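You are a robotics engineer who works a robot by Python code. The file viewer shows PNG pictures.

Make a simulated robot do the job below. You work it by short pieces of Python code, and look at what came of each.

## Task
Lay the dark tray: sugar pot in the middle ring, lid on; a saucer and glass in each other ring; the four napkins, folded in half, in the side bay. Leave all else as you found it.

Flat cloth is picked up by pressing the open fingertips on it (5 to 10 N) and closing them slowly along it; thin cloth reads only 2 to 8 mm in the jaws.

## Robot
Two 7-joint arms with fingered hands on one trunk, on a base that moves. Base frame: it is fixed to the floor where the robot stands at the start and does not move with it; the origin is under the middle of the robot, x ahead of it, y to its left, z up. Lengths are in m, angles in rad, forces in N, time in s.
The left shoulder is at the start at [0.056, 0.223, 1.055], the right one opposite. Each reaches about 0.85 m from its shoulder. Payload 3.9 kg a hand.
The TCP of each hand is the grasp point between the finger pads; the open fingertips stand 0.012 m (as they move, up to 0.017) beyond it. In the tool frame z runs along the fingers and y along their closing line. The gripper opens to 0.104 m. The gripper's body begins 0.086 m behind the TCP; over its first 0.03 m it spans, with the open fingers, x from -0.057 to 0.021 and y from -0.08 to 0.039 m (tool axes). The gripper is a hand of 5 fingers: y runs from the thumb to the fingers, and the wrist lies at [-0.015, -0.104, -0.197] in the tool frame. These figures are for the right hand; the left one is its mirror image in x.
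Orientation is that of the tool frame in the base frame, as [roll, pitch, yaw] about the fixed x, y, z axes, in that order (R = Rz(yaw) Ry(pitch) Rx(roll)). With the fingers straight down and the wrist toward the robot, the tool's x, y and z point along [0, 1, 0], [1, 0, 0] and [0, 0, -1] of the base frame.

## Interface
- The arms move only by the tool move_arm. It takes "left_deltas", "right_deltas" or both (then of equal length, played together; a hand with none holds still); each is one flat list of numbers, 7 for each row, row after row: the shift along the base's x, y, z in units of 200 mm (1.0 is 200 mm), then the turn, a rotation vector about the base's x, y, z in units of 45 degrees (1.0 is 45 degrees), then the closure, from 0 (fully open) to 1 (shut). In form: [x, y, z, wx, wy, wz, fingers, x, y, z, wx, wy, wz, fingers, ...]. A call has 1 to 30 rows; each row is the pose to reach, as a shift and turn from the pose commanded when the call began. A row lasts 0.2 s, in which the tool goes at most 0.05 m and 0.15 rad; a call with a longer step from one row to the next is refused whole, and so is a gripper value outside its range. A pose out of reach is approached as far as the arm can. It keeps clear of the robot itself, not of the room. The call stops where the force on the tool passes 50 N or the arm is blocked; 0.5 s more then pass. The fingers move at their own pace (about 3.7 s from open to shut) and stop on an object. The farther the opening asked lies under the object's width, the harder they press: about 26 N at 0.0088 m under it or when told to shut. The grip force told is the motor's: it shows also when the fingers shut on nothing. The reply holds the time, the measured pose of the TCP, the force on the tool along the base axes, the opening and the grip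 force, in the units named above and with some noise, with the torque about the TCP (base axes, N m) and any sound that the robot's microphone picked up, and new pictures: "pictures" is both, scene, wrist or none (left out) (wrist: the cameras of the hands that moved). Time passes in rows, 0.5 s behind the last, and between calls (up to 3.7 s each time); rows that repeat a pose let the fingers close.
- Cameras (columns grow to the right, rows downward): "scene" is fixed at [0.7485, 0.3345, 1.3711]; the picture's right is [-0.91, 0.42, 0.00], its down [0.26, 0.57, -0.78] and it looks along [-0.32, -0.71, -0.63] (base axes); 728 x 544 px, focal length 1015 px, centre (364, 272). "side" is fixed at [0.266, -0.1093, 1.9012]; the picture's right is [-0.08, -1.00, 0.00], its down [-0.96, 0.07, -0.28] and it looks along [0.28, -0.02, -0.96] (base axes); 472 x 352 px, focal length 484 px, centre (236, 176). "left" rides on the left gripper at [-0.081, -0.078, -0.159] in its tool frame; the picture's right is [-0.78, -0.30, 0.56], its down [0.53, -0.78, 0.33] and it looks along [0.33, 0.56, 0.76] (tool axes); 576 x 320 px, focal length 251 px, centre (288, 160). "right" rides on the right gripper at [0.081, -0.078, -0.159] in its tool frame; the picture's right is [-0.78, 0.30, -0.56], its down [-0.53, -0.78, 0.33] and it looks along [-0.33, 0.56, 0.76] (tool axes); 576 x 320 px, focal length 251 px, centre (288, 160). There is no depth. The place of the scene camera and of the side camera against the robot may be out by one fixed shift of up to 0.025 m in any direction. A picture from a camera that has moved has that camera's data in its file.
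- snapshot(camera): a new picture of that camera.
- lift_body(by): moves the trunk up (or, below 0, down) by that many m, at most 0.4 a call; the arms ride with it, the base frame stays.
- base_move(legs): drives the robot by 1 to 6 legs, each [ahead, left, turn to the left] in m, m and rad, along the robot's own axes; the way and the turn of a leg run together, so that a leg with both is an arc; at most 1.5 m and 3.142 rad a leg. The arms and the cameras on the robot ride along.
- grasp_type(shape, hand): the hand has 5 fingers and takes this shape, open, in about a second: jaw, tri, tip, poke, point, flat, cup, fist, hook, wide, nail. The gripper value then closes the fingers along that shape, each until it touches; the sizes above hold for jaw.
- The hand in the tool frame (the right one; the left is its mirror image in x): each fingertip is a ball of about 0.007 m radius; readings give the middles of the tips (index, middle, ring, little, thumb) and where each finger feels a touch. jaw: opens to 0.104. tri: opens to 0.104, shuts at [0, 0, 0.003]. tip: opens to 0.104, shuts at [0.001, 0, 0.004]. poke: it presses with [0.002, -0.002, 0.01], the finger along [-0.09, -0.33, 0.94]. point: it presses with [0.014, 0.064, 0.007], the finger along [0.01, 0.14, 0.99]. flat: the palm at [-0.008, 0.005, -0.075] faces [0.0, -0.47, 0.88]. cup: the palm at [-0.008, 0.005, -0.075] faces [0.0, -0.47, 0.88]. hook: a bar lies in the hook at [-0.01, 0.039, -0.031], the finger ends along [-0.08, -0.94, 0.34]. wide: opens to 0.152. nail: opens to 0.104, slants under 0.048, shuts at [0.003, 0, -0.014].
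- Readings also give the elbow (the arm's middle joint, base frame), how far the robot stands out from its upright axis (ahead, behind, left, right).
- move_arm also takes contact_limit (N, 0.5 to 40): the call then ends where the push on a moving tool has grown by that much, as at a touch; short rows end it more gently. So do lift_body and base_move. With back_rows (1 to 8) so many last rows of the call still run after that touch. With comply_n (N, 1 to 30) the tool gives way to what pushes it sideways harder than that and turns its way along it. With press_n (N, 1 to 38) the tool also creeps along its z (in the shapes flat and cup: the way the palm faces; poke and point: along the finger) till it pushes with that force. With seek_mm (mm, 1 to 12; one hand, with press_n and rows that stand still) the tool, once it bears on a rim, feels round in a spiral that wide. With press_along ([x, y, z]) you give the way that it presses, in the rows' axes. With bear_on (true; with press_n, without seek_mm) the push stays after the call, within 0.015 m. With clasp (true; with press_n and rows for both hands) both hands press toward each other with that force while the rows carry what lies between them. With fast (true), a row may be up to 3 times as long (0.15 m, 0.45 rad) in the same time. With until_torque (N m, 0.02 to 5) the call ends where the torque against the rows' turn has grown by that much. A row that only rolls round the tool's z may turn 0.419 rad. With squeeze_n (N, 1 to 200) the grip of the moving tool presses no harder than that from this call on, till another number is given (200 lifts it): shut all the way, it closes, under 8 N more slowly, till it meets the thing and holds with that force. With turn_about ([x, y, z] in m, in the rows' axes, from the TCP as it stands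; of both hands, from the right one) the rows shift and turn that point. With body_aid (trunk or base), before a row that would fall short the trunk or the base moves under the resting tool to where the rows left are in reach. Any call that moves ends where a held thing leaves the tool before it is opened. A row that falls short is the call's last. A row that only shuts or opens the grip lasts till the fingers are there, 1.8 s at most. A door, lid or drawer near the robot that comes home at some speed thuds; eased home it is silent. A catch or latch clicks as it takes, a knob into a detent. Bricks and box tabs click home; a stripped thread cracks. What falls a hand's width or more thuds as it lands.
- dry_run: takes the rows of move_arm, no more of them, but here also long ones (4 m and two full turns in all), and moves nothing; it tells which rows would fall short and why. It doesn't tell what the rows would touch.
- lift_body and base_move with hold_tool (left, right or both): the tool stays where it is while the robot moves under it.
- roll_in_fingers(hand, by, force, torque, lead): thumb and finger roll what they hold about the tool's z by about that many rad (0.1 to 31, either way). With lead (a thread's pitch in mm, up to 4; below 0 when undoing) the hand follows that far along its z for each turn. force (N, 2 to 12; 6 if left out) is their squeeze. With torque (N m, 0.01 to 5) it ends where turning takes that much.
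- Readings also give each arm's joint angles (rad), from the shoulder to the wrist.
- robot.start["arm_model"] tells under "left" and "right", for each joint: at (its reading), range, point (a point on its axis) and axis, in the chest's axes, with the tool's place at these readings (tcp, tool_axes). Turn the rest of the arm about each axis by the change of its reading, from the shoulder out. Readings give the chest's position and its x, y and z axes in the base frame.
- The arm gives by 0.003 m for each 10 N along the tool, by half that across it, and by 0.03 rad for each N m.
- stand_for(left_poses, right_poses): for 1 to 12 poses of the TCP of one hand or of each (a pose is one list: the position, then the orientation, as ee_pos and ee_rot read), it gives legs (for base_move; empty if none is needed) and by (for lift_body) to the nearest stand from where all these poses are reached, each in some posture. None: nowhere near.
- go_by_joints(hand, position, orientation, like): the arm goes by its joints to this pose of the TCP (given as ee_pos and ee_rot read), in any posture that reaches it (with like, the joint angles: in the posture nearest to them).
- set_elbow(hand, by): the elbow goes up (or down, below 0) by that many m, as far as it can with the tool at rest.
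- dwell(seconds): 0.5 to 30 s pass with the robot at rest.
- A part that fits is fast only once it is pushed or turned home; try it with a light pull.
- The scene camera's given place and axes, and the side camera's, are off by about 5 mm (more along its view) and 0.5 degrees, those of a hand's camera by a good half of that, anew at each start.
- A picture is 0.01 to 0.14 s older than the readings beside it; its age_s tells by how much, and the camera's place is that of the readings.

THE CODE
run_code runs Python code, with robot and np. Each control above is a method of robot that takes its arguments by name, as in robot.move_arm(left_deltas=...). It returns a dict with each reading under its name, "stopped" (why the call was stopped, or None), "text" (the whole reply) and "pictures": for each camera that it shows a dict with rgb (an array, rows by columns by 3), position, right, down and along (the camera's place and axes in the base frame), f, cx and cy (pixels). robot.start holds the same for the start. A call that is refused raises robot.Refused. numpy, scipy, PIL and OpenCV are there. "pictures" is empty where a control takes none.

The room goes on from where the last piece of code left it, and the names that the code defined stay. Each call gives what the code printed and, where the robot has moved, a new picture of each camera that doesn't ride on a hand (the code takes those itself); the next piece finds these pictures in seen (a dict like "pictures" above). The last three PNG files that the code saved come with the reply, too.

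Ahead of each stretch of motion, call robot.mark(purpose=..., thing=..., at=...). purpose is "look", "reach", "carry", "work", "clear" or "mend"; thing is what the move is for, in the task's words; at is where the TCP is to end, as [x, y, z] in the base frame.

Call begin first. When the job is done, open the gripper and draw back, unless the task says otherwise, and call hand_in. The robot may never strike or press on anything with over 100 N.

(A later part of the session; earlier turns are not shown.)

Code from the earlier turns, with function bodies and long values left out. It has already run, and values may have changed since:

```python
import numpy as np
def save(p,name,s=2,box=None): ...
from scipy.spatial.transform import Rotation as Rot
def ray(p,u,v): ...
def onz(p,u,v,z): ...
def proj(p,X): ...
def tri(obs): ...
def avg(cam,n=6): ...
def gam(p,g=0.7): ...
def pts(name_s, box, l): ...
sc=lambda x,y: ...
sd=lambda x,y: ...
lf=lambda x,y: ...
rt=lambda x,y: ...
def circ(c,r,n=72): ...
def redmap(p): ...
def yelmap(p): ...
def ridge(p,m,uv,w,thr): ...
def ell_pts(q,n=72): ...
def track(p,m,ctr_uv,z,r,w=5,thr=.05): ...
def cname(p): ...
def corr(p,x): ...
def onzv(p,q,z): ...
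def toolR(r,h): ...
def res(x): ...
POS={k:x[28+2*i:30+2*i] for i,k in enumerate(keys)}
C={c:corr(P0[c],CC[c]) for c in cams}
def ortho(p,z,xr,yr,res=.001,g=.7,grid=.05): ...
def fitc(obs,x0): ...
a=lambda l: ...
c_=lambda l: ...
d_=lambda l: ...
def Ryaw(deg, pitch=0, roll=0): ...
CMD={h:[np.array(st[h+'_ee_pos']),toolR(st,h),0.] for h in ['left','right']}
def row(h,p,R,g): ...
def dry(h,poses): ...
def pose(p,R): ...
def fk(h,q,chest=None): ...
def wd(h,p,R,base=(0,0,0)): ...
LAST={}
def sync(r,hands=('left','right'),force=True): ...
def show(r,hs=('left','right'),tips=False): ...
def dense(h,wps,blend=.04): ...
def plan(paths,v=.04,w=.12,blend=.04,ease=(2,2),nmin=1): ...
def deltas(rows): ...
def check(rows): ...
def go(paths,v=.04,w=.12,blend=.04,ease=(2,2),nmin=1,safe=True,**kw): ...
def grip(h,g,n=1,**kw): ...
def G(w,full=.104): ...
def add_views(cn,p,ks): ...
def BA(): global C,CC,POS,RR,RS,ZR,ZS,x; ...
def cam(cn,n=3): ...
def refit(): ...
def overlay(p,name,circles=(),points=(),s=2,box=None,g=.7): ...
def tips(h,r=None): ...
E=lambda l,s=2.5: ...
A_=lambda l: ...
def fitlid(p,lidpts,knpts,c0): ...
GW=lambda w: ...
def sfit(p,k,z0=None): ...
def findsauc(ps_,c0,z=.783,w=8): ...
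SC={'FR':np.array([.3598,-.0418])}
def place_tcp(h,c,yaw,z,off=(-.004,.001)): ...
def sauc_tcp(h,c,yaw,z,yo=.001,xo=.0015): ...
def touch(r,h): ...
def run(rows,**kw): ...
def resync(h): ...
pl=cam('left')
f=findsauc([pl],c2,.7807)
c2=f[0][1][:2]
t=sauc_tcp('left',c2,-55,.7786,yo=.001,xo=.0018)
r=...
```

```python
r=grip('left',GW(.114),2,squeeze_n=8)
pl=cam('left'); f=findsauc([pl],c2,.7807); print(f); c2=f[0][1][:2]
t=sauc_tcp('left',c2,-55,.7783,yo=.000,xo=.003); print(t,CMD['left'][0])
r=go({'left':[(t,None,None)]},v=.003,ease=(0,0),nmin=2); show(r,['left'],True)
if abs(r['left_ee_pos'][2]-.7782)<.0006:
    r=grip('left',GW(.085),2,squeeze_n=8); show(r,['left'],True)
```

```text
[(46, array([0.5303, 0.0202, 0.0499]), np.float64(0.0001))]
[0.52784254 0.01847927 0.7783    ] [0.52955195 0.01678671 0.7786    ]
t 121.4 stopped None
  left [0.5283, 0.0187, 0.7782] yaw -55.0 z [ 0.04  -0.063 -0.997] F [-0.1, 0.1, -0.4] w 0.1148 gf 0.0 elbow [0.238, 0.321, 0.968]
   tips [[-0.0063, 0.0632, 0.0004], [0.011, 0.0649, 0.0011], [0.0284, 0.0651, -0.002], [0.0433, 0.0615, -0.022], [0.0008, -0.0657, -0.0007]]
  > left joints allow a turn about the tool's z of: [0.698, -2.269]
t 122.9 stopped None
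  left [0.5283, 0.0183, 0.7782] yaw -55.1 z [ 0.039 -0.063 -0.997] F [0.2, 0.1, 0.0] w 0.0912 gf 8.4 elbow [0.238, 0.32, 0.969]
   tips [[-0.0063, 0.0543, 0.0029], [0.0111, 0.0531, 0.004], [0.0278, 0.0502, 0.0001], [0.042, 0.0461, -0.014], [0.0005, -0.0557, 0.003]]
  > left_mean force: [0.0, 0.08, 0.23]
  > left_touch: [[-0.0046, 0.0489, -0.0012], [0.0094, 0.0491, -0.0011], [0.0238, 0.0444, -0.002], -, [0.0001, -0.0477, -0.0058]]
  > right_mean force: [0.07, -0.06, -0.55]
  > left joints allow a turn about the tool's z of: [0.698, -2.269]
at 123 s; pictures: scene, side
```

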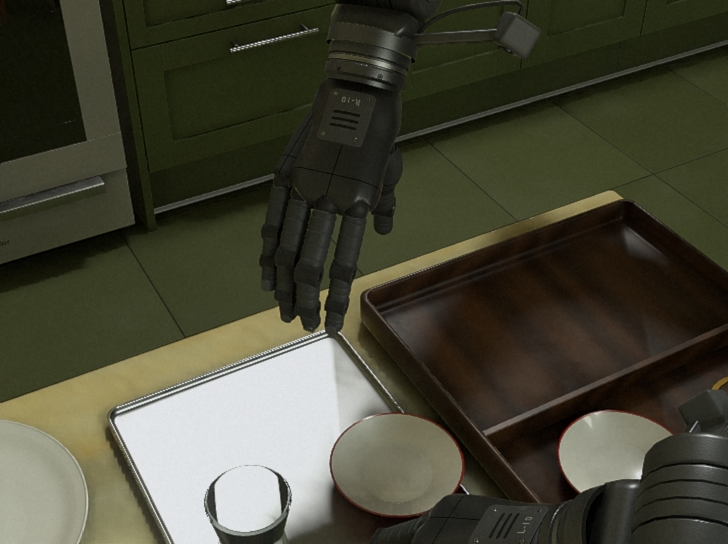

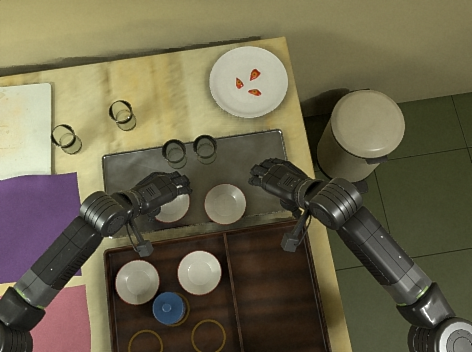

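```python
robot.mark(purpose='carry',thing='saucer',at=[*POS['rNR'],.781])
p=CMD['left'][0]
r=go({'left':[([p[0],p[1],p[2]+.009],None,None)]},v=.003,ease=(0,0),nmin=2); show(r,['left'],True)
r=robot.dwell(seconds=1.5); LAST['r']=r; show(r,['left'],True)
```

```text
t 124.0 stopped None
  left [0.5284, 0.0181, 0.7873] yaw -55.0 z [ 0.04  -0.063 -0.997] F [-0.2, 0.0, -0.9] w 0.092 gf 7.4 elbow [0.239, 0.321, 0.972]
   tips [[-0.0069, 0.0556, 0.0036], [0.0111, 0.0531, 0.004], [0.0278, 0.0502, 0.0001], [0.042, 0.0461, -0.014], [0.0005, -0.0557, 0.003]]
  > left_touch: [[-0.0061, 0.0494, -0.001], [0.0096, 0.0492, -0.0003], [0.0247, 0.0448, -0.0019], -, [0.0005, -0.0489, -0.0063]]
  > left joints allow a turn about the tool's z of: [0.698, -2.269]
t 125.5 stopped None
  left [0.5283, 0.018, 0.787] yaw -55.0 z [ 0.039 -0.064 -0.997] F [-0.2, 0.0, -0.9] w 0.0916 gf 8.0 elbow [0.239, 0.321, 0.972]
   tips [[-0.0061, 0.0535, 0.0034], [0.0111, 0.0531, 0.004], [0.0272, 0.0498, -0.0006], [0.042, 0.0461, -0.014], [0.0005, -0.0557, 0.003]]
  > left_mean force: [-0.17, -0.05, -0.95]
  > left_touch: [[-0.0051, 0.0503, -0.0013], [0.0105, 0.0489, -0.0006], [0.0236, 0.0449, -0.0022], -, [0.0, -0.0483, -0.0059]]
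  > right_mean force: [0.07, -0.05, -0.55]
at 126 s; pictures: scene, side
```

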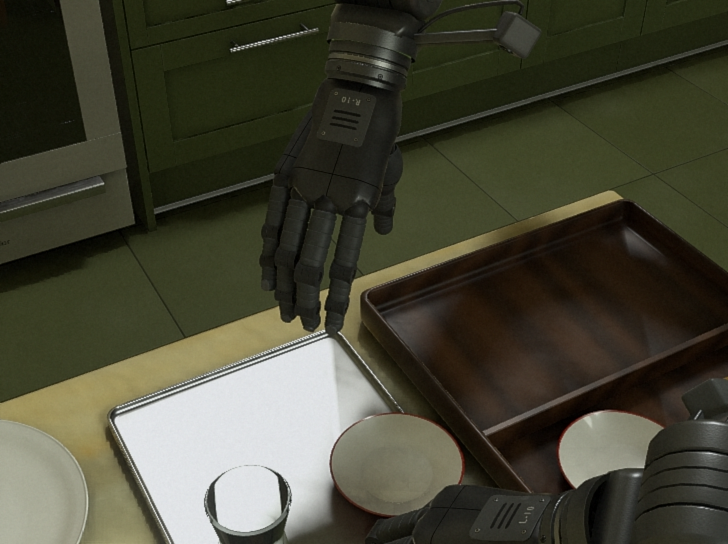

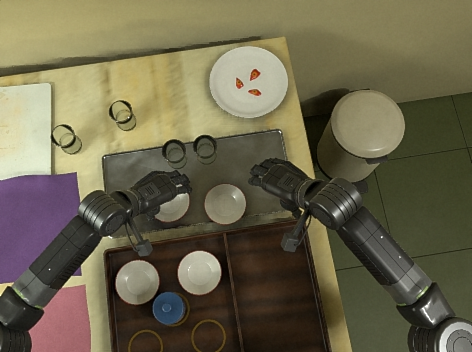

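```python
p=CMD['left'][0]
t=place_tcp('left',POS['rNR'],-37.5,.792,off=(-.004,.0005))
r=go({'left':[([p[0],p[1],.818],None,None),([.37,-.072,.818],Ryaw(-47,3.6),None),([.28,-.076,.818],Ryaw(-42,3.3),None),([t[0],t[1],.816],Ryaw(-37.5,3.0),None),(t,None,None)]},v=.024,blend=.025,ease=(4,3)); show(r,['left'],True)
pl=cam('left'); z=r['left_ee_pos'][2]
print(findsauc([pl],POS['rNR'],z+.003),POS['rNR']); overlay(pl,'left.png',[[*POS['rNR'],z+.003,.0502]],tips('left'),2.5)
```

```text
t 129.8 stopped None
  left [0.2162, -0.0558, 0.792] yaw -37.7 z [ 0.043 -0.038 -0.998] F [-0.4, 0.2, -0.8] w 0.0923 gf 8.1 elbow [0.232, 0.312, 0.9401]
   tips [[-0.0061, 0.0535, 0.0034], [0.0107, 0.0524, 0.0053], [0.0272, 0.0492, 0.0006], [0.0427, 0.048, -0.0141], [0.0005, -0.0557, 0.003]]
  > left_touch: [[-0.005, 0.0487, -0.0007], [0.0099, 0.0493, -0.0016], [0.0245, 0.0452, -0.0006], -, [-0.0007, -0.0477, -0.0056]]
  > left joints allow a turn about the tool's z of: [4.189, -1.571]
[(40, array([ 0.2184, -0.0532,  0.0502]), np.float64(0.0001))] [ 0.21923674 -0.05269307]
at 130 s; pictures: scene, side, left.png
```

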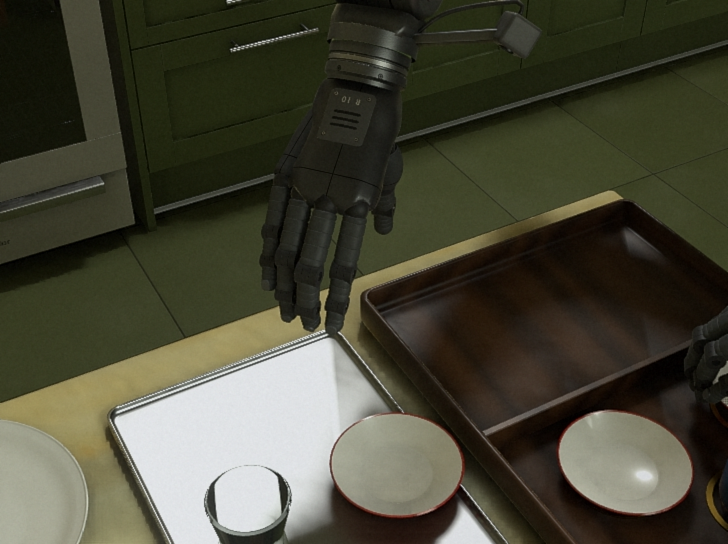

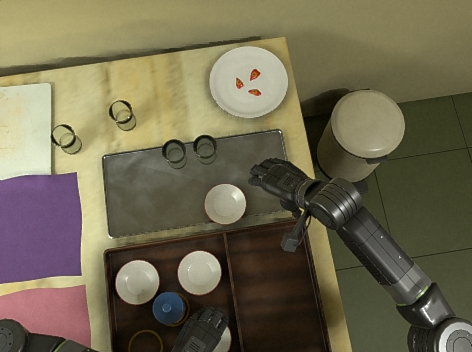

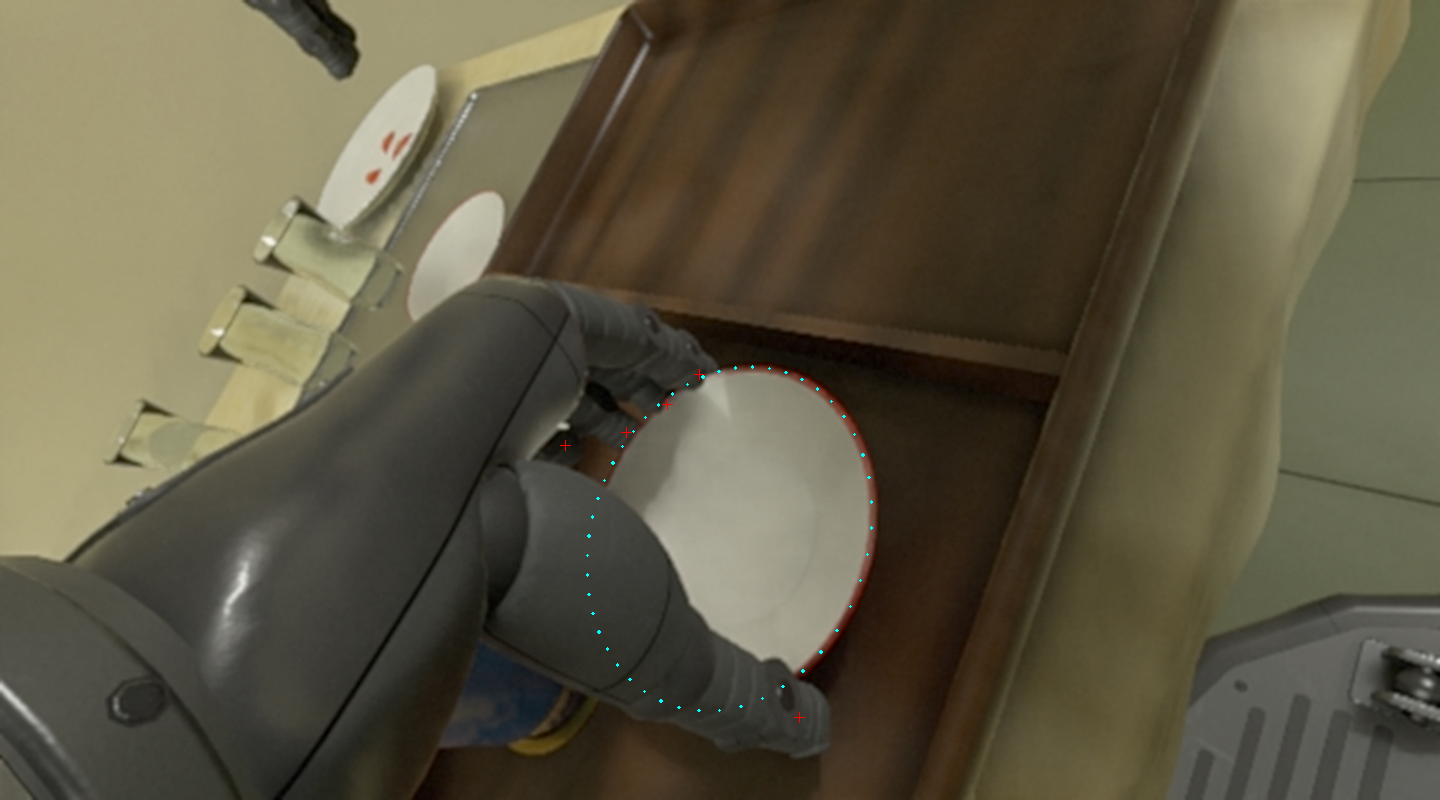

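```python
t=CMD['left'][0]+[0.0005,.0003,0]
r=go({'left':[([t[0],t[1],.779],None,None)]},v=.003,ease=(0,0),contact_limit=1.5); show(r,['left'],True)
robot.mark(purpose='clear',thing='saucer',at=[.40,.36,.98])
r=grip('left',GW(.112),2); show(r,['left'],True)
pl=cam('left'); f=findsauc([pl],POS['rNR'],.783); print(f); SC['NR']=f[0][1][:2]
c3=np.array([.5146,-.1112]); t=sauc_tcp('right',c3,80,.797,yo=0,xo=.003)
robot.mark(purpose='reach',thing='saucer',at=[t[0],t[1],.778])
p=CMD['left'][0]
r=go({'left':[([p[0],p[1],.89],None,None),([.30,.14,.94],Ryaw(-35),None),([.40,.36,.98],Ryaw(-15),None)],
      'right':[([t[0],t[1]-.01,.85],Ryaw(80,4.2),GW(.115)),(t,None,None)]},blend=.04,ease=(2,3)); show(r,tips=True); resync('right')
pr=cam('right'); ps=cam('scene'); print(findsauc([pr,ps],c3,.7807)); overlay(pr,'right.png',[[*c3,.7807,.0502]],tips('right'),2.5)
pl=cam('left'); save(gam(pl),'left.png',2)
```

```text
t 131.6 stopped stopped in row 5 (left hand): the force on the tool changed by as much as was asked; the commanded pose now lies on the row's line, as far along as the tool got
  left [0.2172, -0.0554, 0.7799] yaw -37.8 z [ 0.041 -0.037 -0.998] F [-0.1, 0.3, 0.8] w 0.0923 gf 7.9 elbow [0.228, 0.314, 0.933]
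   tips [[-0.0061, 0.0535, 0.0034], [0.0107, 0.0524, 0.0053], [0.0265, 0.049, 0.0002], [0.0427, 0.048, -0.0141], [0.0005, -0.0557, 0.003]]
  > left_touch: [[-0.0047, 0.0491, -0.0011], [0.0101, 0.049, -0.0013], [0.0233, 0.0452, -0.001], -, [-0.0004, -0.0477, -0.0065]]
  > left joints allow a turn about the tool's z of: [4.189, -1.571]
  > stopped in row 5 (left hand): the force on the tool changed by as much as was asked; the commanded pose now lies on the row's line, as far along as the tool got
t 133.2 stopped None
  left [0.2172, -0.0554, 0.7796] yaw -37.8 z [ 0.043 -0.038 -0.998] F [-0.1, 0.1, -0.3] w 0.1113 gf 0.0 elbow [0.228, 0.314, 0.933]
   tips [[-0.0056, 0.0627, 0.001], [0.0108, 0.0624, 0.0014], [0.0282, 0.0643, -0.002], [0.0404, 0.054, -0.0169], [-0.0008, -0.0633, -0.0007]]
  > left_mean force: [-0.1, 0.19, 0.19]
  > right_mean force: [0.02, -0.14, -0.7]
  > left joints allow a turn about the tool's z of: [4.189, -1.571]
[(46, array([ 0.2198, -0.053 ,  0.0503]), np.float64(0.0001))]
t 137.6 stopped None
  left [0.3997, 0.3601, 0.98] yaw -15.3 z [-0.    -0.002 -1.   ] F [-0.5, 0.2, -0.1] w 0.1113 gf 0.1 elbow [0.064, 0.525, 1.035]
   tips [[-0.0056, 0.0627, 0.001], [0.0108, 0.0624, 0.0014], [0.0282, 0.0643, -0.002], [0.0417, 0.0547, -0.018], [0.0004, -0.0623, -0.0006]]
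  right [0.5116, -0.1096, 0.7972] yaw 79.9 z [ 0.021  0.078 -0.997] F [0.4, 0.2, -0.5] w 0.1167 gf 0.0 elbow [0.242, -0.386, 0.97]
   tips [[0.0061, 0.064, -0.001], [-0.0109, 0.0646, 0.0022], [-0.0277, 0.0658, -0.0027], [-0.0421, 0.0602, -0.021], [0.0001, -0.0653, -0.0019]]
  > left joints allow a turn about the tool's z of: [1.92, -2.967]
  > right joints allow a turn about the tool's z of: [3.665, -1.047]
[(52, array([ 0.5145, -0.1118,  0.0495]), np.float64(0.0002)), (41, array([ 0.5145, -0.1104,  0.0497]), np.float64(0.0004))]
at 138 s; pictures: scene, side, right.png, left.png
```

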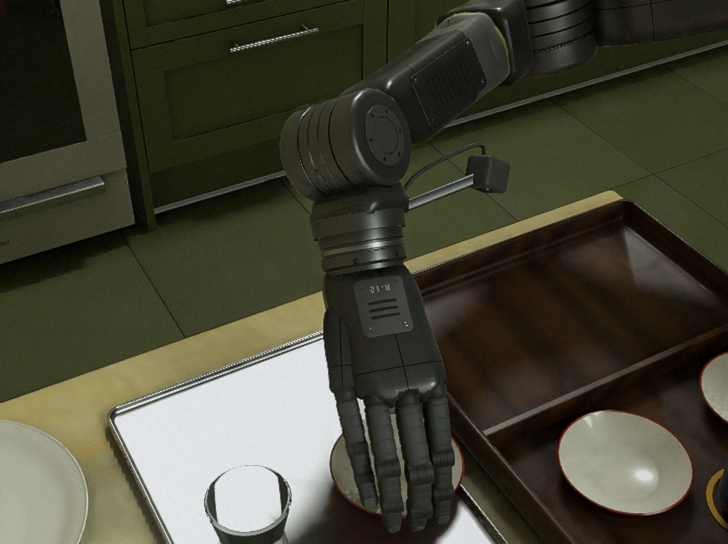

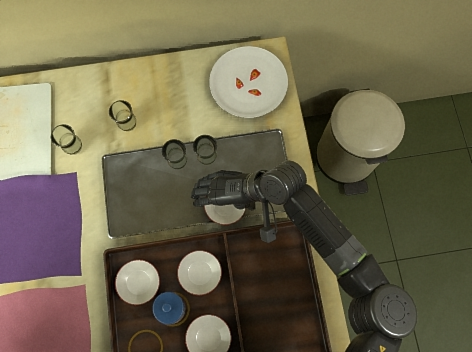

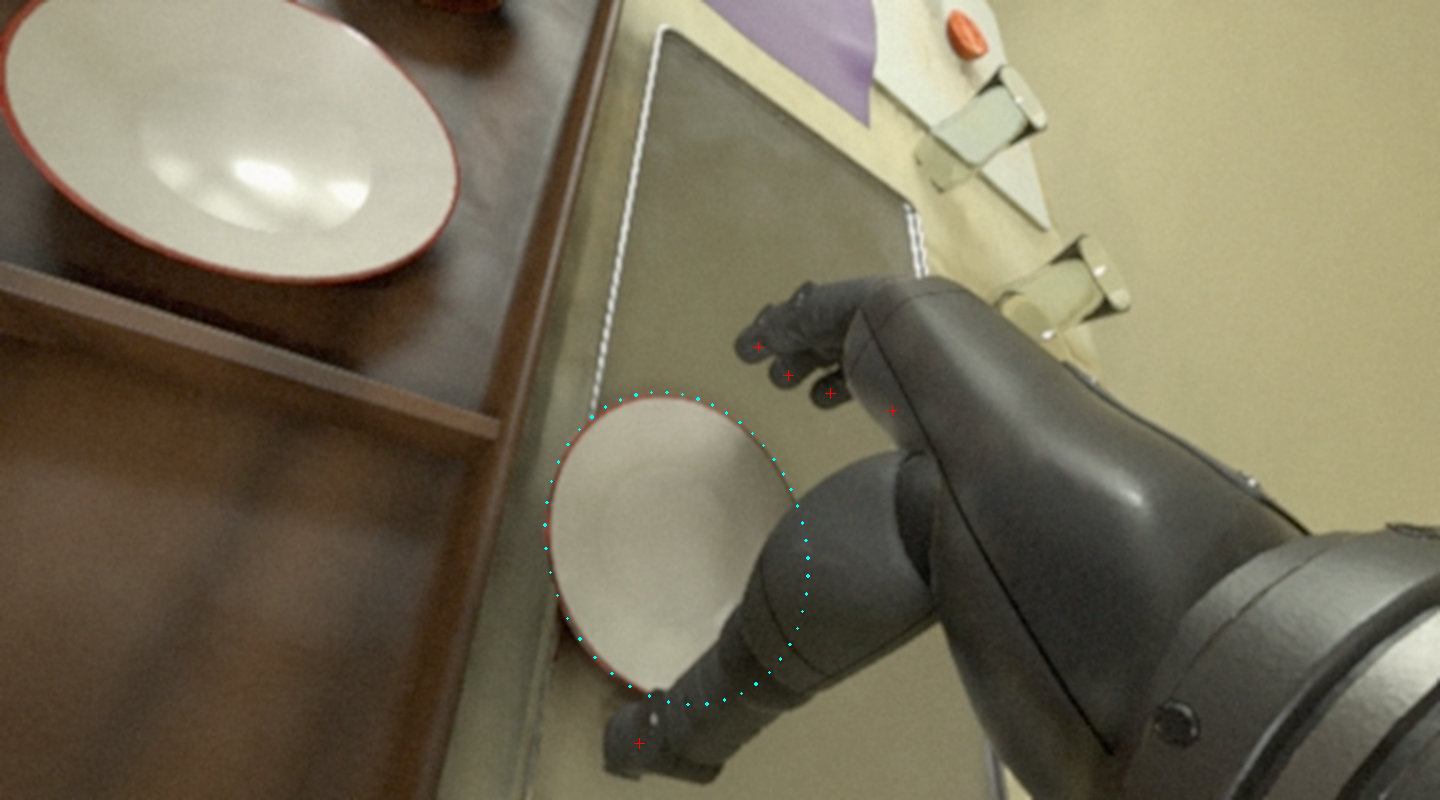

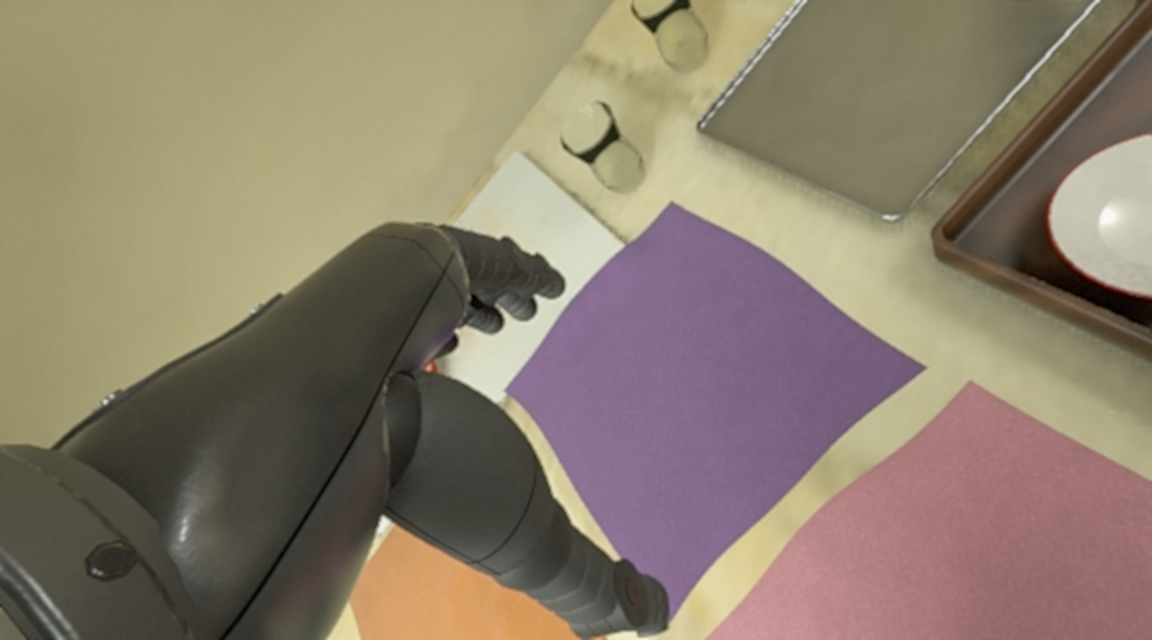

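```python
c3=np.array([.5145,-.1113]); t=sauc_tcp('right',c3,80,.7783,yo=0,xo=.003)
r=go({'right':[(t,Ryaw(80,4.3),None)]},v=.007,ease=(0,2)); show(r,['right'],True)
if abs(r['right_ee_pos'][2]-.7783)<.0007:
    r=grip('right',GW(.085),2,squeeze_n=8); show(r,['right'],True)
    T=touch(r,'right')
    if T[4] and T[4][1]>-.0492 and T[2]:
        robot.mark(purpose='carry',thing='saucer',at=[*POS['rNL'],.781])
        p=CMD['right'][0]
        r=go({'right':[([p[0],p[1],p[2]+.009],None,None)]},v=.002,ease=(0,0),nmin=2); show(r,['right'],True)
```

```text
t 138.9 stopped None
  right [0.5108, -0.111, 0.7786] yaw 79.9 z [ 0.008  0.071 -0.997] F [0.2, -0.2, -0.8] w 0.1167 gf 0.1 elbow [0.242, -0.383, 0.962]
   tips [[0.0061, 0.064, -0.001], [-0.0109, 0.0646, 0.0022], [-0.0277, 0.0658, -0.0027], [-0.0421, 0.0602, -0.021], [0.0001, -0.0653, -0.0019]]
  > right joints allow a turn about the tool's z of: [3.665, -0.873]
t 140.3 stopped None
  right [0.5114, -0.1103, 0.7783] yaw 79.9 z [ 0.009  0.071 -0.997] F [0.4, 0.1, -0.5] w 0.0923 gf 7.9 elbow [0.242, -0.383, 0.961]
   tips [[0.0057, 0.0541, 0.0045], [-0.01, 0.0547, 0.004], [-0.0278, 0.0496, 0.0004], [-0.0429, 0.0492, -0.0149], [0.0004, -0.0547, 0.0031]]
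  > left_mean force: [-0.49, 0.2, -0.23]
  > right_mean force: [0.12, -0.01, -0.36]
  > right_touch: [[0.0053, 0.0492, -0.0001], [-0.0107, 0.0502, -0.0003], [-0.0259, 0.0452, -0.0011], -, [0.0002, -0.0494, -0.0078]]
  > right joints allow a turn about the tool's z of: [3.665, -0.873]
at 140 s; pictures: scene, side
```

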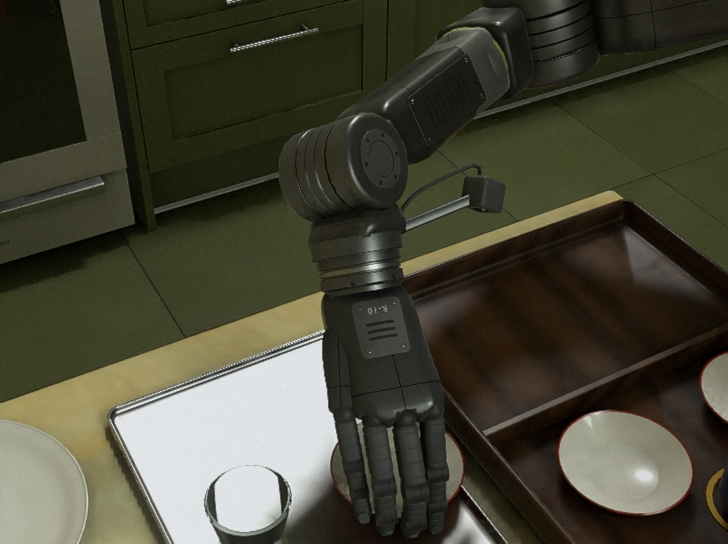

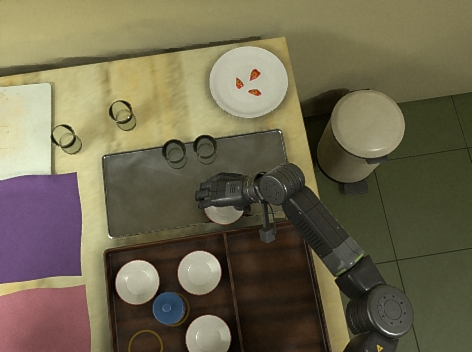

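```python
robot.mark(purpose='carry',thing='saucer',at=[*POS['rNL'],.781])
p=CMD['right'][0].copy()
r=go({'right':[([p[0],p[1],p[2]+.011],None,None)]},v=.002,ease=(0,0),nmin=2); show(r,['right'],True)
T1=touch(r,'right')
if all(T1[i] for i in (0,1,2,4)) and T1[4][2]<-.006 and max(T1[0][2],T1[1][2])<.0016:
    t=place_tcp('right',POS['rNL'],46.5,.792,off=(-.0035,.001))
    r=go({'right':[([p[0],p[1]+.005,.818],None,None),([.39,.11,.818],Ryaw(66,4.3),None),([.28,.132,.818],Ryaw(55,4.3),None),([t[0],t[1],.816],Ryaw(46.5,4.3),None),(t,None,None)]},v=.026,blend=.03,ease=(4,3)); show(r,['right'],True)
    pr=cam('right'); z=r['right_ee_pos'][2]
    print(findsauc([pr],POS['rNL'],z+.003),POS['rNL']); overlay(pr,'right.png',[[*POS['rNL'],z+.003,.0502]],tips('right'),2.5)
```

```text
t 142.0 stopped None
  right [0.5109, -0.1108, 0.7898] yaw 79.9 z [ 0.011  0.073 -0.997] F [0.3, -0.1, -1.3] w 0.0916 gf 8.2 elbow [0.242, -0.385, 0.966]
   tips [[0.0057, 0.0541, 0.0045], [-0.01, 0.0547, 0.004], [-0.0268, 0.0503, 0.0001], [-0.0429, 0.0492, -0.0149], [0.0004, -0.0547, 0.0031]]
  > right_touch: [[0.0062, 0.0491, -0.0002], [-0.0105, 0.05, 0.0003], [-0.0254, 0.0448, -0.0006], -, [0.0016, -0.0481, -0.0072]]
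  > right joints allow a turn about the tool's z of: [3.665, -1.047]
t 146.8 stopped None
  right [0.2046, 0.089, 0.7925] yaw 46.5 z [ 0.046  0.052 -0.998] F [0.1, 0.1, -1.1] w 0.092 gf 8.1 elbow [0.267, -0.274, 0.924]
   tips [[0.0057, 0.0541, 0.0045], [-0.01, 0.0547, 0.004], [-0.0279, 0.0498, -0.0005], [-0.0429, 0.0492, -0.0149], [0.0004, -0.0547, 0.0031]]
  > right_touch: [[0.0058, 0.0488, 0.0002], [-0.0112, 0.05, -0.0003], [-0.0258, 0.0459, 0.0001], -, [0.0011, -0.0479, -0.007]]
  > right joints allow a turn about the tool's z of: [0.524, -4.189]
[(47, array([0.2072, 0.0876, 0.0498]), np.float64(0.0001))] [0.20808554 0.08695715]
at 147 s; pictures: scene, side, right.png
```

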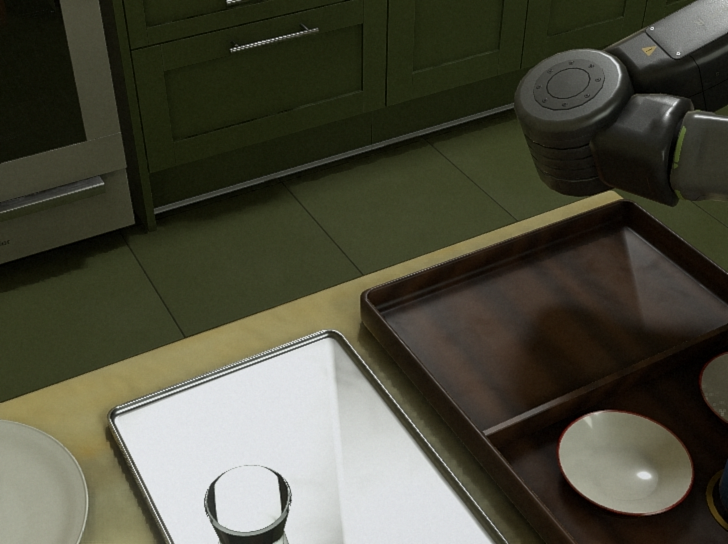

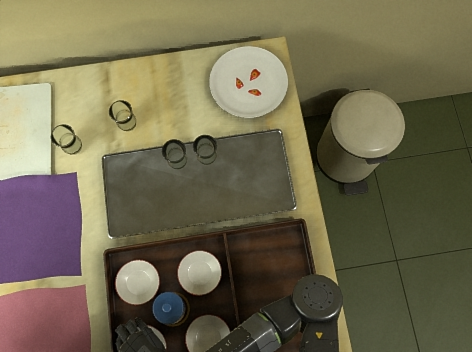

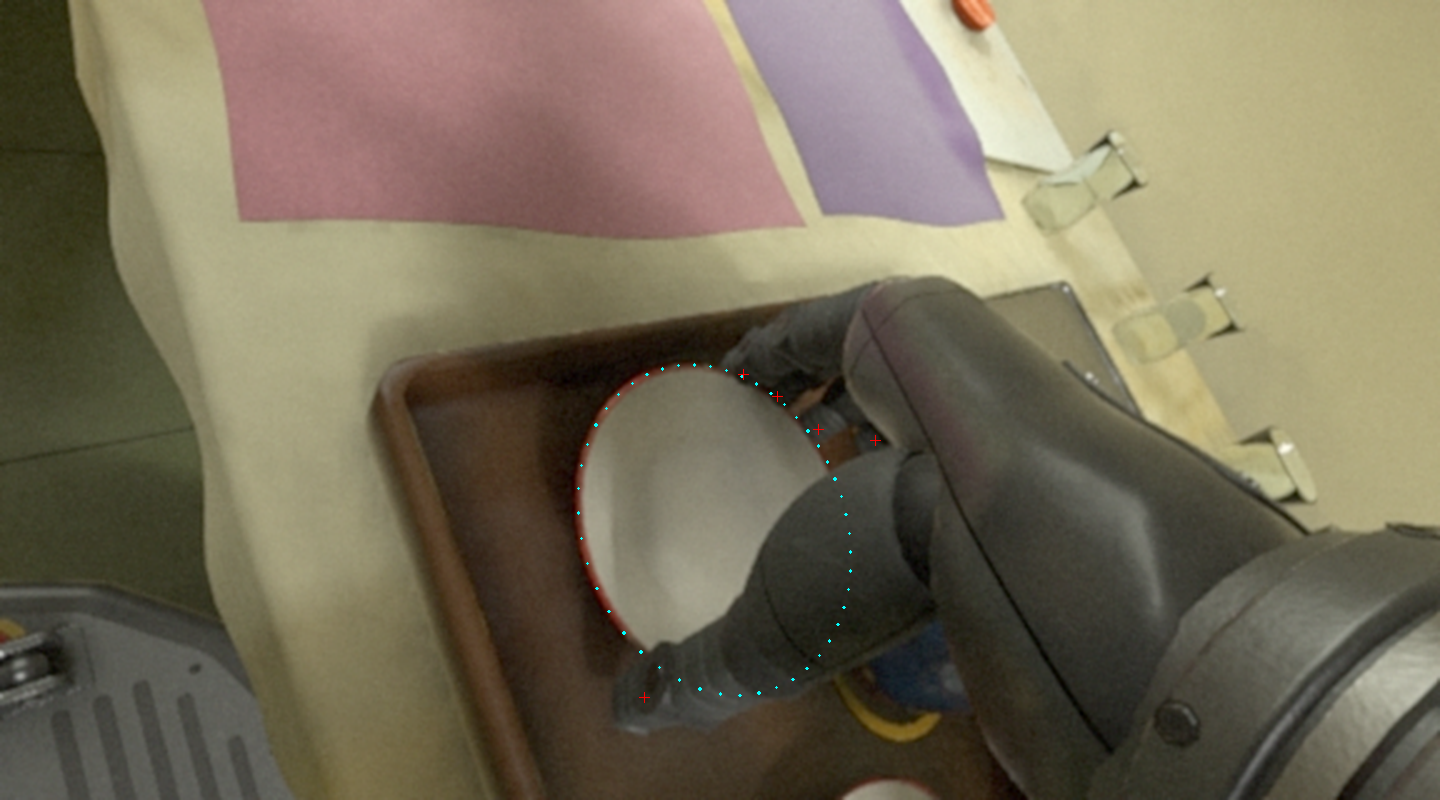

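```python
t=CMD['right'][0]+[0.0008,-.0005,0]
r=go({'right':[([t[0],t[1],.779],None,None)]},v=.003,ease=(0,0),contact_limit=1.5); show(r,['right'],True)
robot.mark(purpose='clear',thing='saucer',at=[t[0],t[1],.89])
r=grip('right',GW(.112),2); show(r,['right'],True)
pr=cam('right'); f=findsauc([pr],POS['rNL'],.783); print(f); SC['NL']=f[0][1][:2]
gB=np.array([.6334,-.0038]); gA=np.array([.6397,-.075])
robot.mark(purpose='reach',thing='glass',at=[*gB,.82])
p=CMD['right'][0]
r=go({'right':[([p[0],p[1],.885],None,None),([.50,.02,.90],Ryaw(35),GW(.104))]},blend=.03,ease=(2,2)); show(r,['right']); resync('right')
r=robot.grasp_type(shape='tri',hand='right'); LAST['r']=r; CMD['right'][2]=0
pr=cam('right',6); overlay(pr,'right.png',[[*gB,.8445,.0278],[*gB,.763,.02],[*gA,.8445,.0278]],[],7,(220,40,400,200))
pd=cam('side',5); overlay(pd,'side.png',[[*POS[k],.783,.0502] for k in ['rFL','rFR','rNL','rNR']],[],6,(95,230,255,352))
```

```text
t 148.6 stopped stopped in row 5 (right hand): the force on the tool changed by as much as was asked; the commanded pose now lies on the row's line, as far along as the tool got
  right [0.2054, 0.0884, 0.7803] yaw 46.6 z [ 0.046  0.052 -0.998] F [-0.1, -0.3, 0.1] w 0.0927 gf 8.1 elbow [0.263, -0.278, 0.917]
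   tips [[0.0073, 0.0537, 0.004], [-0.01, 0.0547, 0.004], [-0.0279, 0.0498, -0.0005], [-0.0429, 0.0492, -0.0149], [0.0004, -0.0547, 0.0031]]
  > right_touch: [[0.0069, 0.0496, -0.0003], [-0.0111, 0.0504, 0.0], [-0.0263, 0.0451, 0.0001], -, [0.0014, -0.0478, -0.0076]]
  > right joints allow a turn about the tool's z of: [0.524, -4.189]
  > stopped in row 5 (right hand): the force on the tool changed by as much as was asked; the commanded pose now lies on the row's line, as far along as the tool got
t 150.9 stopped None
  right [0.2055, 0.0876, 0.7801] yaw 46.6 z [ 0.046  0.052 -0.998] F [0.2, 0.4, -0.8] w 0.1075 gf 0.0 elbow [0.263, -0.279, 0.917]
   tips [[0.0056, 0.0587, 0.0029], [-0.0109, 0.0629, 0.0015], [-0.0283, 0.0628, -0.002], [-0.0426, 0.0609, -0.0221], [-0.0005, -0.0642, -0.0006]]
  > left_mean force: [-0.3, -0.13, -0.37]
  > right_mean force: [0.14, 0.04, -0.62]
  > right joints allow a turn about the tool's z of: [0.524, -4.189]
[(54, array([0.209 , 0.0865, 0.0504]), np.float64(0.0002))]
t 153.7 stopped None
  right [0.5, 0.0199, 0.8998] yaw 35.3 z [-0.005  0.    -1.   ] F [0.2, -0.2, -0.7] w 0.0992 gf 0.1 elbow [0.284, -0.307, 1.004]
  > right joints allow a turn about the tool's z of: [2.269, -1.571]
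at 155 s; pictures: scene, side, right.png, side.png
```

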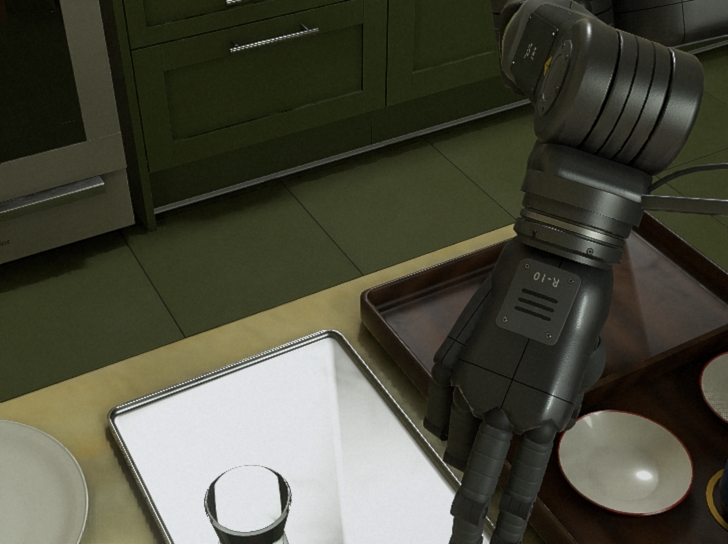

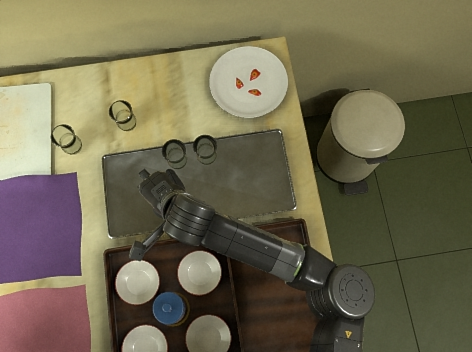

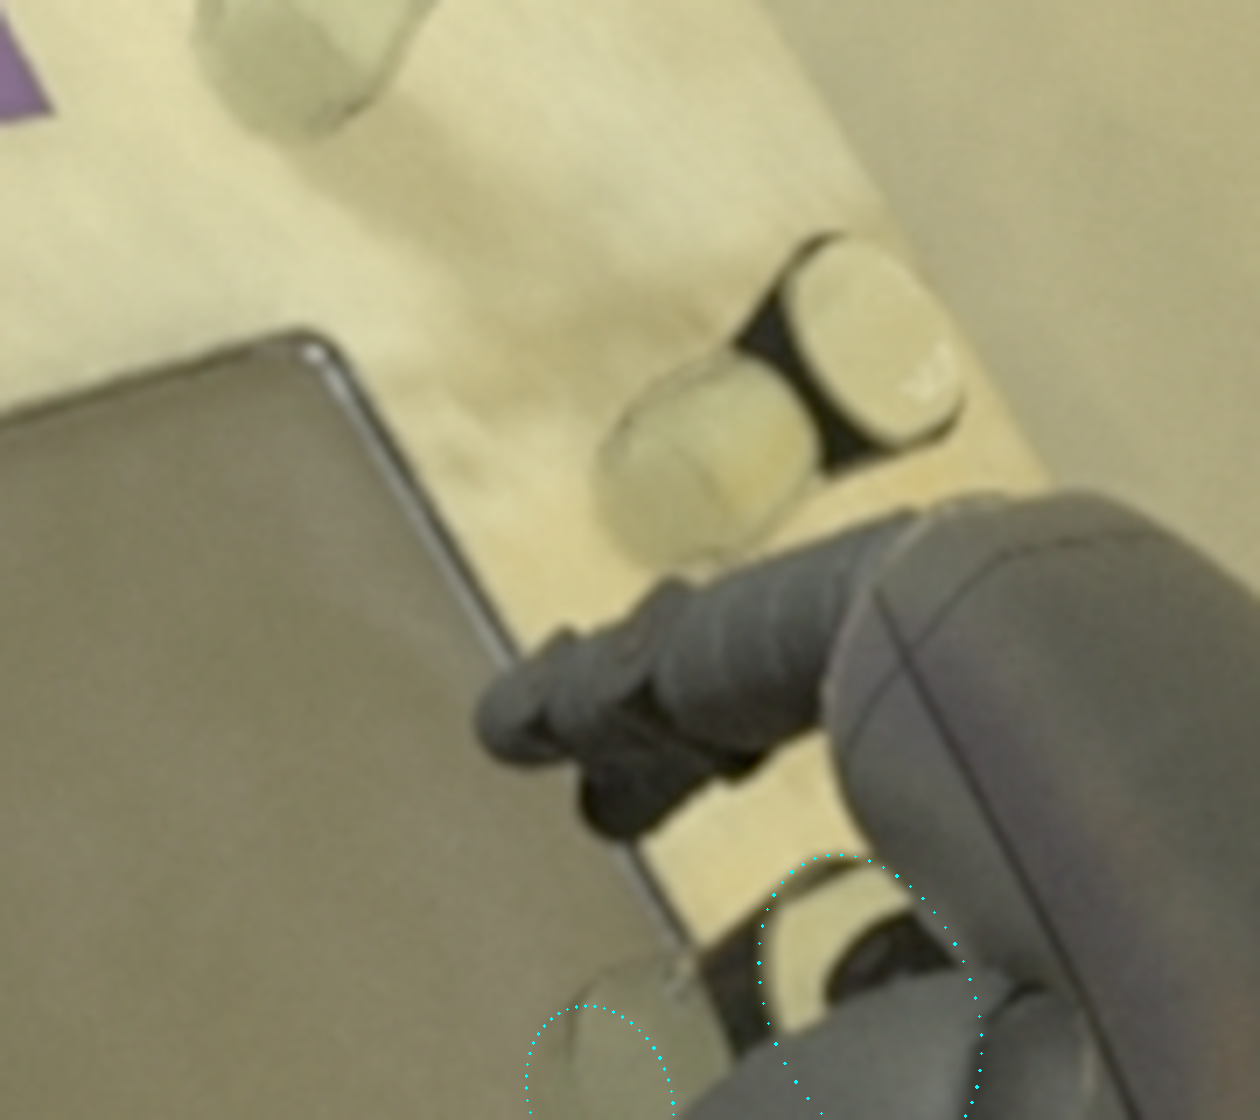

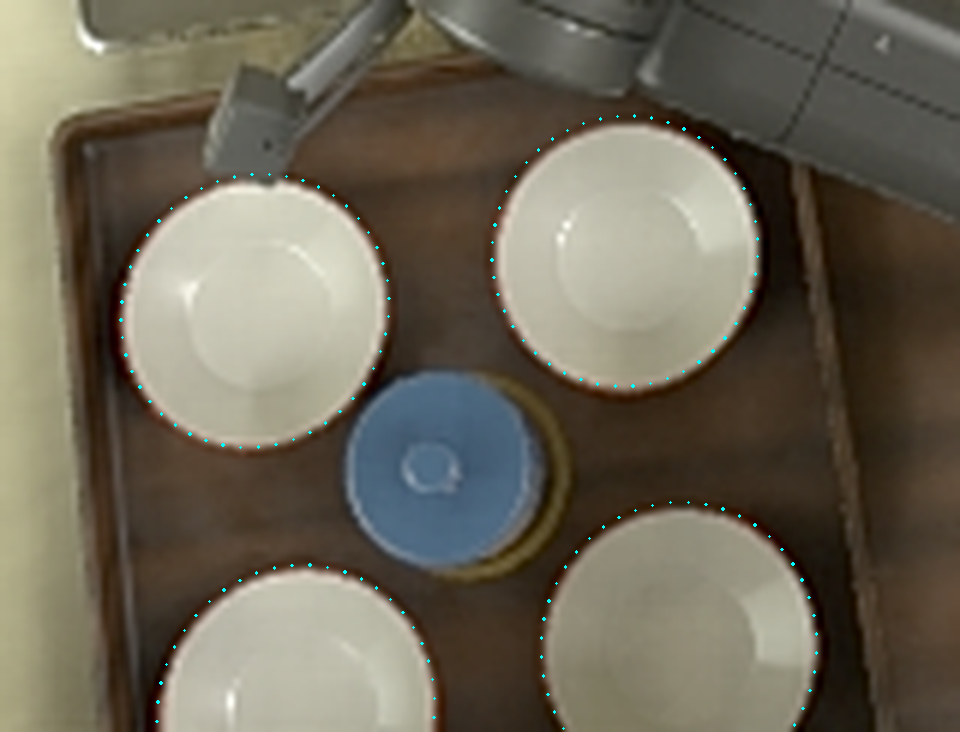

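```python
def prof(p,c,uvs):
    for u,v in uvs:
        o,d=ray(p,u,v); t=((np.array(c)-o[:2])@d[:2])/(d[:2]@d[:2]); X=o+t*d
        print('  z %.4f r %.4f'%(X[2],np.linalg.norm(X[:2]-c)),end=';')
    print()
gCfit=fitc([(pr,pts(7,(220,40),[(835,232),(790,265),(775,310),(800,385),(850,435),(905,452),(950,435),(966,400),(950,330),(890,262)])),(C['side'],pts(5,(80,90),[(145,108),(160,68),(203,50),(243,66),(261,108),(245,150),(203,168),(162,150)])),(C['left'],pts(5,(240,0),[(68,415),(85,365),(120,328),(160,315),(190,335),(198,370),(170,430),(120,462),(82,448)]))],[.742,.117,.84,.028]); print(gCfit)
gC=gCfit[0][:2]
prof(pr,gC,pts(7,(220,40),[(810,243),(780,278),(755,315),(733,343),(700,358),(660,380),(620,415)]))
prof(pr,gC,pts(7,(220,40),[(935,445),(890,457),(850,468),(825,477),(800,505),(770,535),(735,560)]))
prof(C['left'],gB,pts(5,(240,0),[(480,385),(505,415),(535,440),(560,462),(570,490),(590,520)]))
prof(C['left'],gB,pts(5,(240,0),[(682,280),(686,320),(690,365),(715,390),(733,425),(735,460)]))
```

```text
(array([0.7425, 0.1172, 0.8391, 0.0291]), 0.0017)
  z 0.8418 r 0.0261;  z 0.8304 r 0.0244;  z 0.8192 r 0.0215;  z 0.8097 r 0.0197;  z 0.7999 r 0.0219;  z 0.7867 r 0.0240;  z 0.7702 r 0.0236;
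  z 0.8386 r 0.0271;  z 0.8270 r 0.0237;  z 0.8163 r 0.0206;  z 0.8091 r 0.0190;  z 0.7988 r 0.0212;  z 0.7865 r 0.0232;  z 0.7731 r 0.0235;
  z 0.8500 r 0.0269;  z 0.8350 r 0.0260;  z 0.8192 r 0.0233;  z 0.8049 r 0.0210;  z 0.7919 r 0.0230;  z 0.7743 r 0.0231;
  z 0.8416 r 0.0271;  z 0.8277 r 0.0242;  z 0.8108 r 0.0206;  z 0.7968 r 0.0236;  z 0.7789 r 0.0241;  z 0.7627 r 0.0207;
at 155 s; pictures: none, as the robot has not moved
```

```python
resync('right')
r=go({'right':[([gB[0]-.01,gB[1],.89],Ryaw(30),G(.08)),([*gB,.868],None,G(.078))]},blend=.02,ease=(1,2)); show(r,['right']); resync('right')
pr=cam('right',4); overlay(pr,'right0.png',[[*gB,.8435,.0275]],tips('right'),5,(190,110,380,300))
```

```text
t 156.4 stopped None
  right [0.6339, -0.0042, 0.868] yaw 30.0 z [-0.    -0.003 -1.   ] F [0.2, -0.2, -0.5] w 0.079 gf 0.0 elbow [0.297, -0.232, 1.019]
  > right joints allow a turn about the tool's z of: [1.047, -0.349]
at 156 s; pictures: scene, side, right0.png
```

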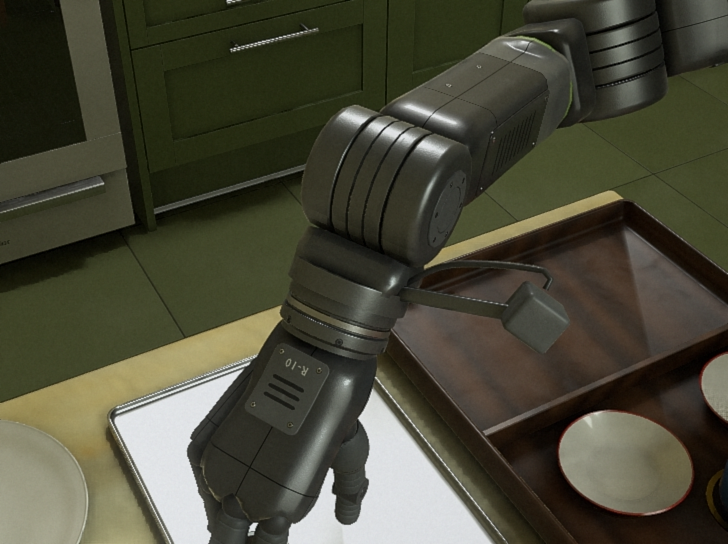

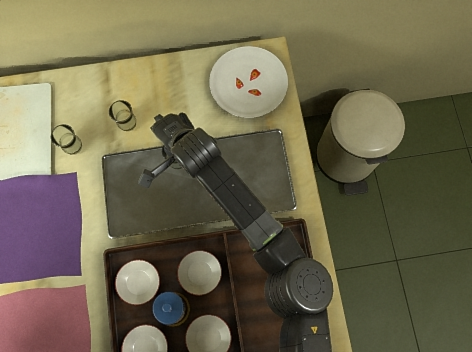

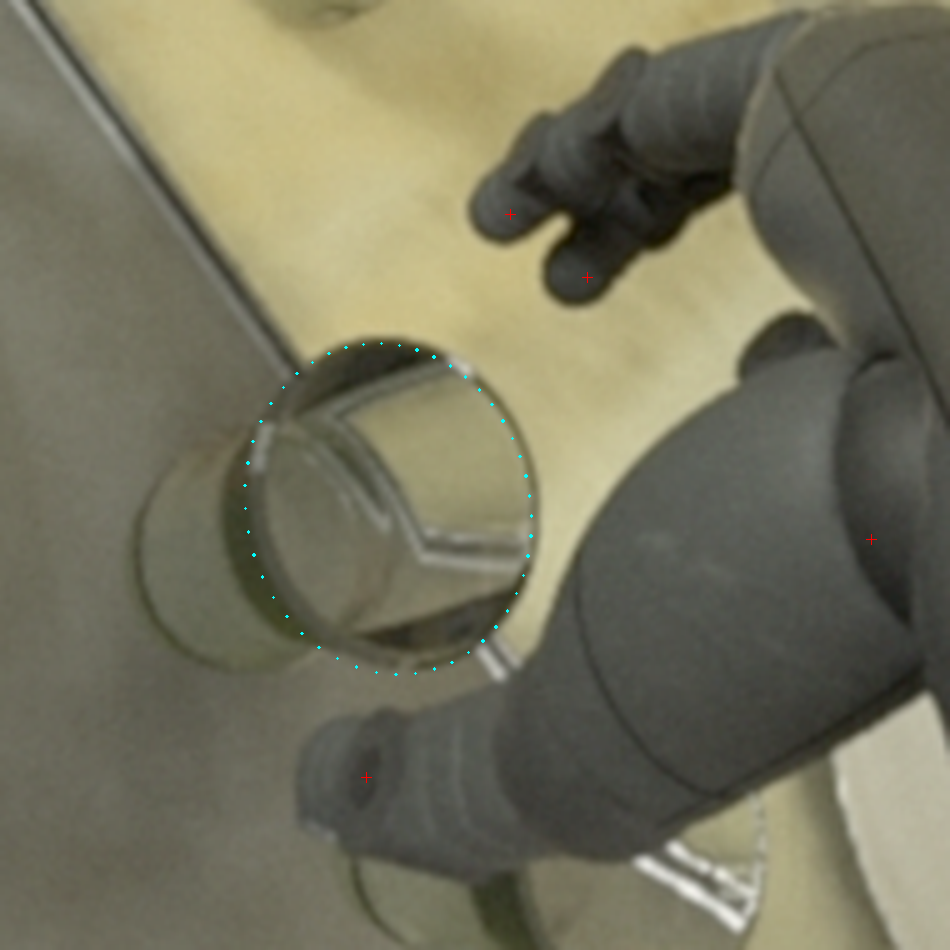

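```python
gB=gB+[.0006,0]
r=go({'right':[([*gB,.817],None,G(.072))]},v=.018,ease=(1,2)); show(r,['right'])
r=grip('right',G(.028),2,squeeze_n=8); show(r,['right'],True)
robot.mark(purpose='carry',thing='glass',at=[*SC['NL'],.823])
p=CMD['right'][0].copy()
r=go({'right':[([p[0],p[1],p[2]+.012],None,None)]},v=.005,ease=(0,0),nmin=2); show(r,['right'],True)
pr=cam('right',4); overlay(pr,'right0.png',[[*gB,.8435+.012,.0275],[*gB,.78+.012,.024]],tips('right'),5,(190,110,380,300))
```

```text
t 157.9 stopped None
  right [0.6336, -0.0038, 0.8172] yaw 30.0 z [ 0.001 -0.002 -1.   ] F [0.2, 0.1, -0.8] w 0.0722 gf 0.1 elbow [0.292, -0.2311, 0.992]
  > right joints allow a turn about the tool's z of: [1.047, -0.349]
t 159.6 stopped None
  right [0.6337, -0.0039, 0.8174] yaw 30.0 z [ 0.001 -0.002 -1.   ] F [0.1, 0.1, -1.1] w 0.035 gf 6.3 elbow [0.292, -0.232, 0.992]
   tips [[0.0089, 0.0228, 0.0042], [-0.009, 0.0236, 0.0043], [-0.0252, -0.0074, -0.0612], [-0.0357, -0.008, -0.0668], [-0.0003, -0.029, 0.0033]]
  > left_mean force: [-0.5, -0.03, -0.32]
  > right_mean force: [0.12, 0.1, -0.81]
  > right_touch: [[0.0074, 0.0179, 0.004], [-0.006, 0.0188, 0.0032], -, -, [0.0002, -0.0225, 0.0019]]
  > right joints allow a turn about the tool's z of: [1.047, -0.349]
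t 160.6 stopped None
  right [0.6336, -0.0037, 0.829] yaw 30.0 z [ 0.001 -0.002 -1.   ] F [0.2, 0.1, -1.7] w 0.035 gf 8.8 elbow [0.293, -0.232, 0.997]
   tips [[0.0089, 0.0228, 0.0042], [-0.009, 0.0236, 0.0043], [-0.0248, -0.0039, -0.0647], [-0.0372, -0.0058, -0.0704], [-0.0003, -0.0279, 0.003]]
  > right_touch: [[0.0075, 0.018, 0.0033], [-0.0055, 0.0186, 0.0034], -, -, [-0.0003, -0.0229, 0.0018]]
  > right joints allow a turn about the tool's z of: [1.047, -0.349]
at 161 s; pictures: scene, side, right0.png
```

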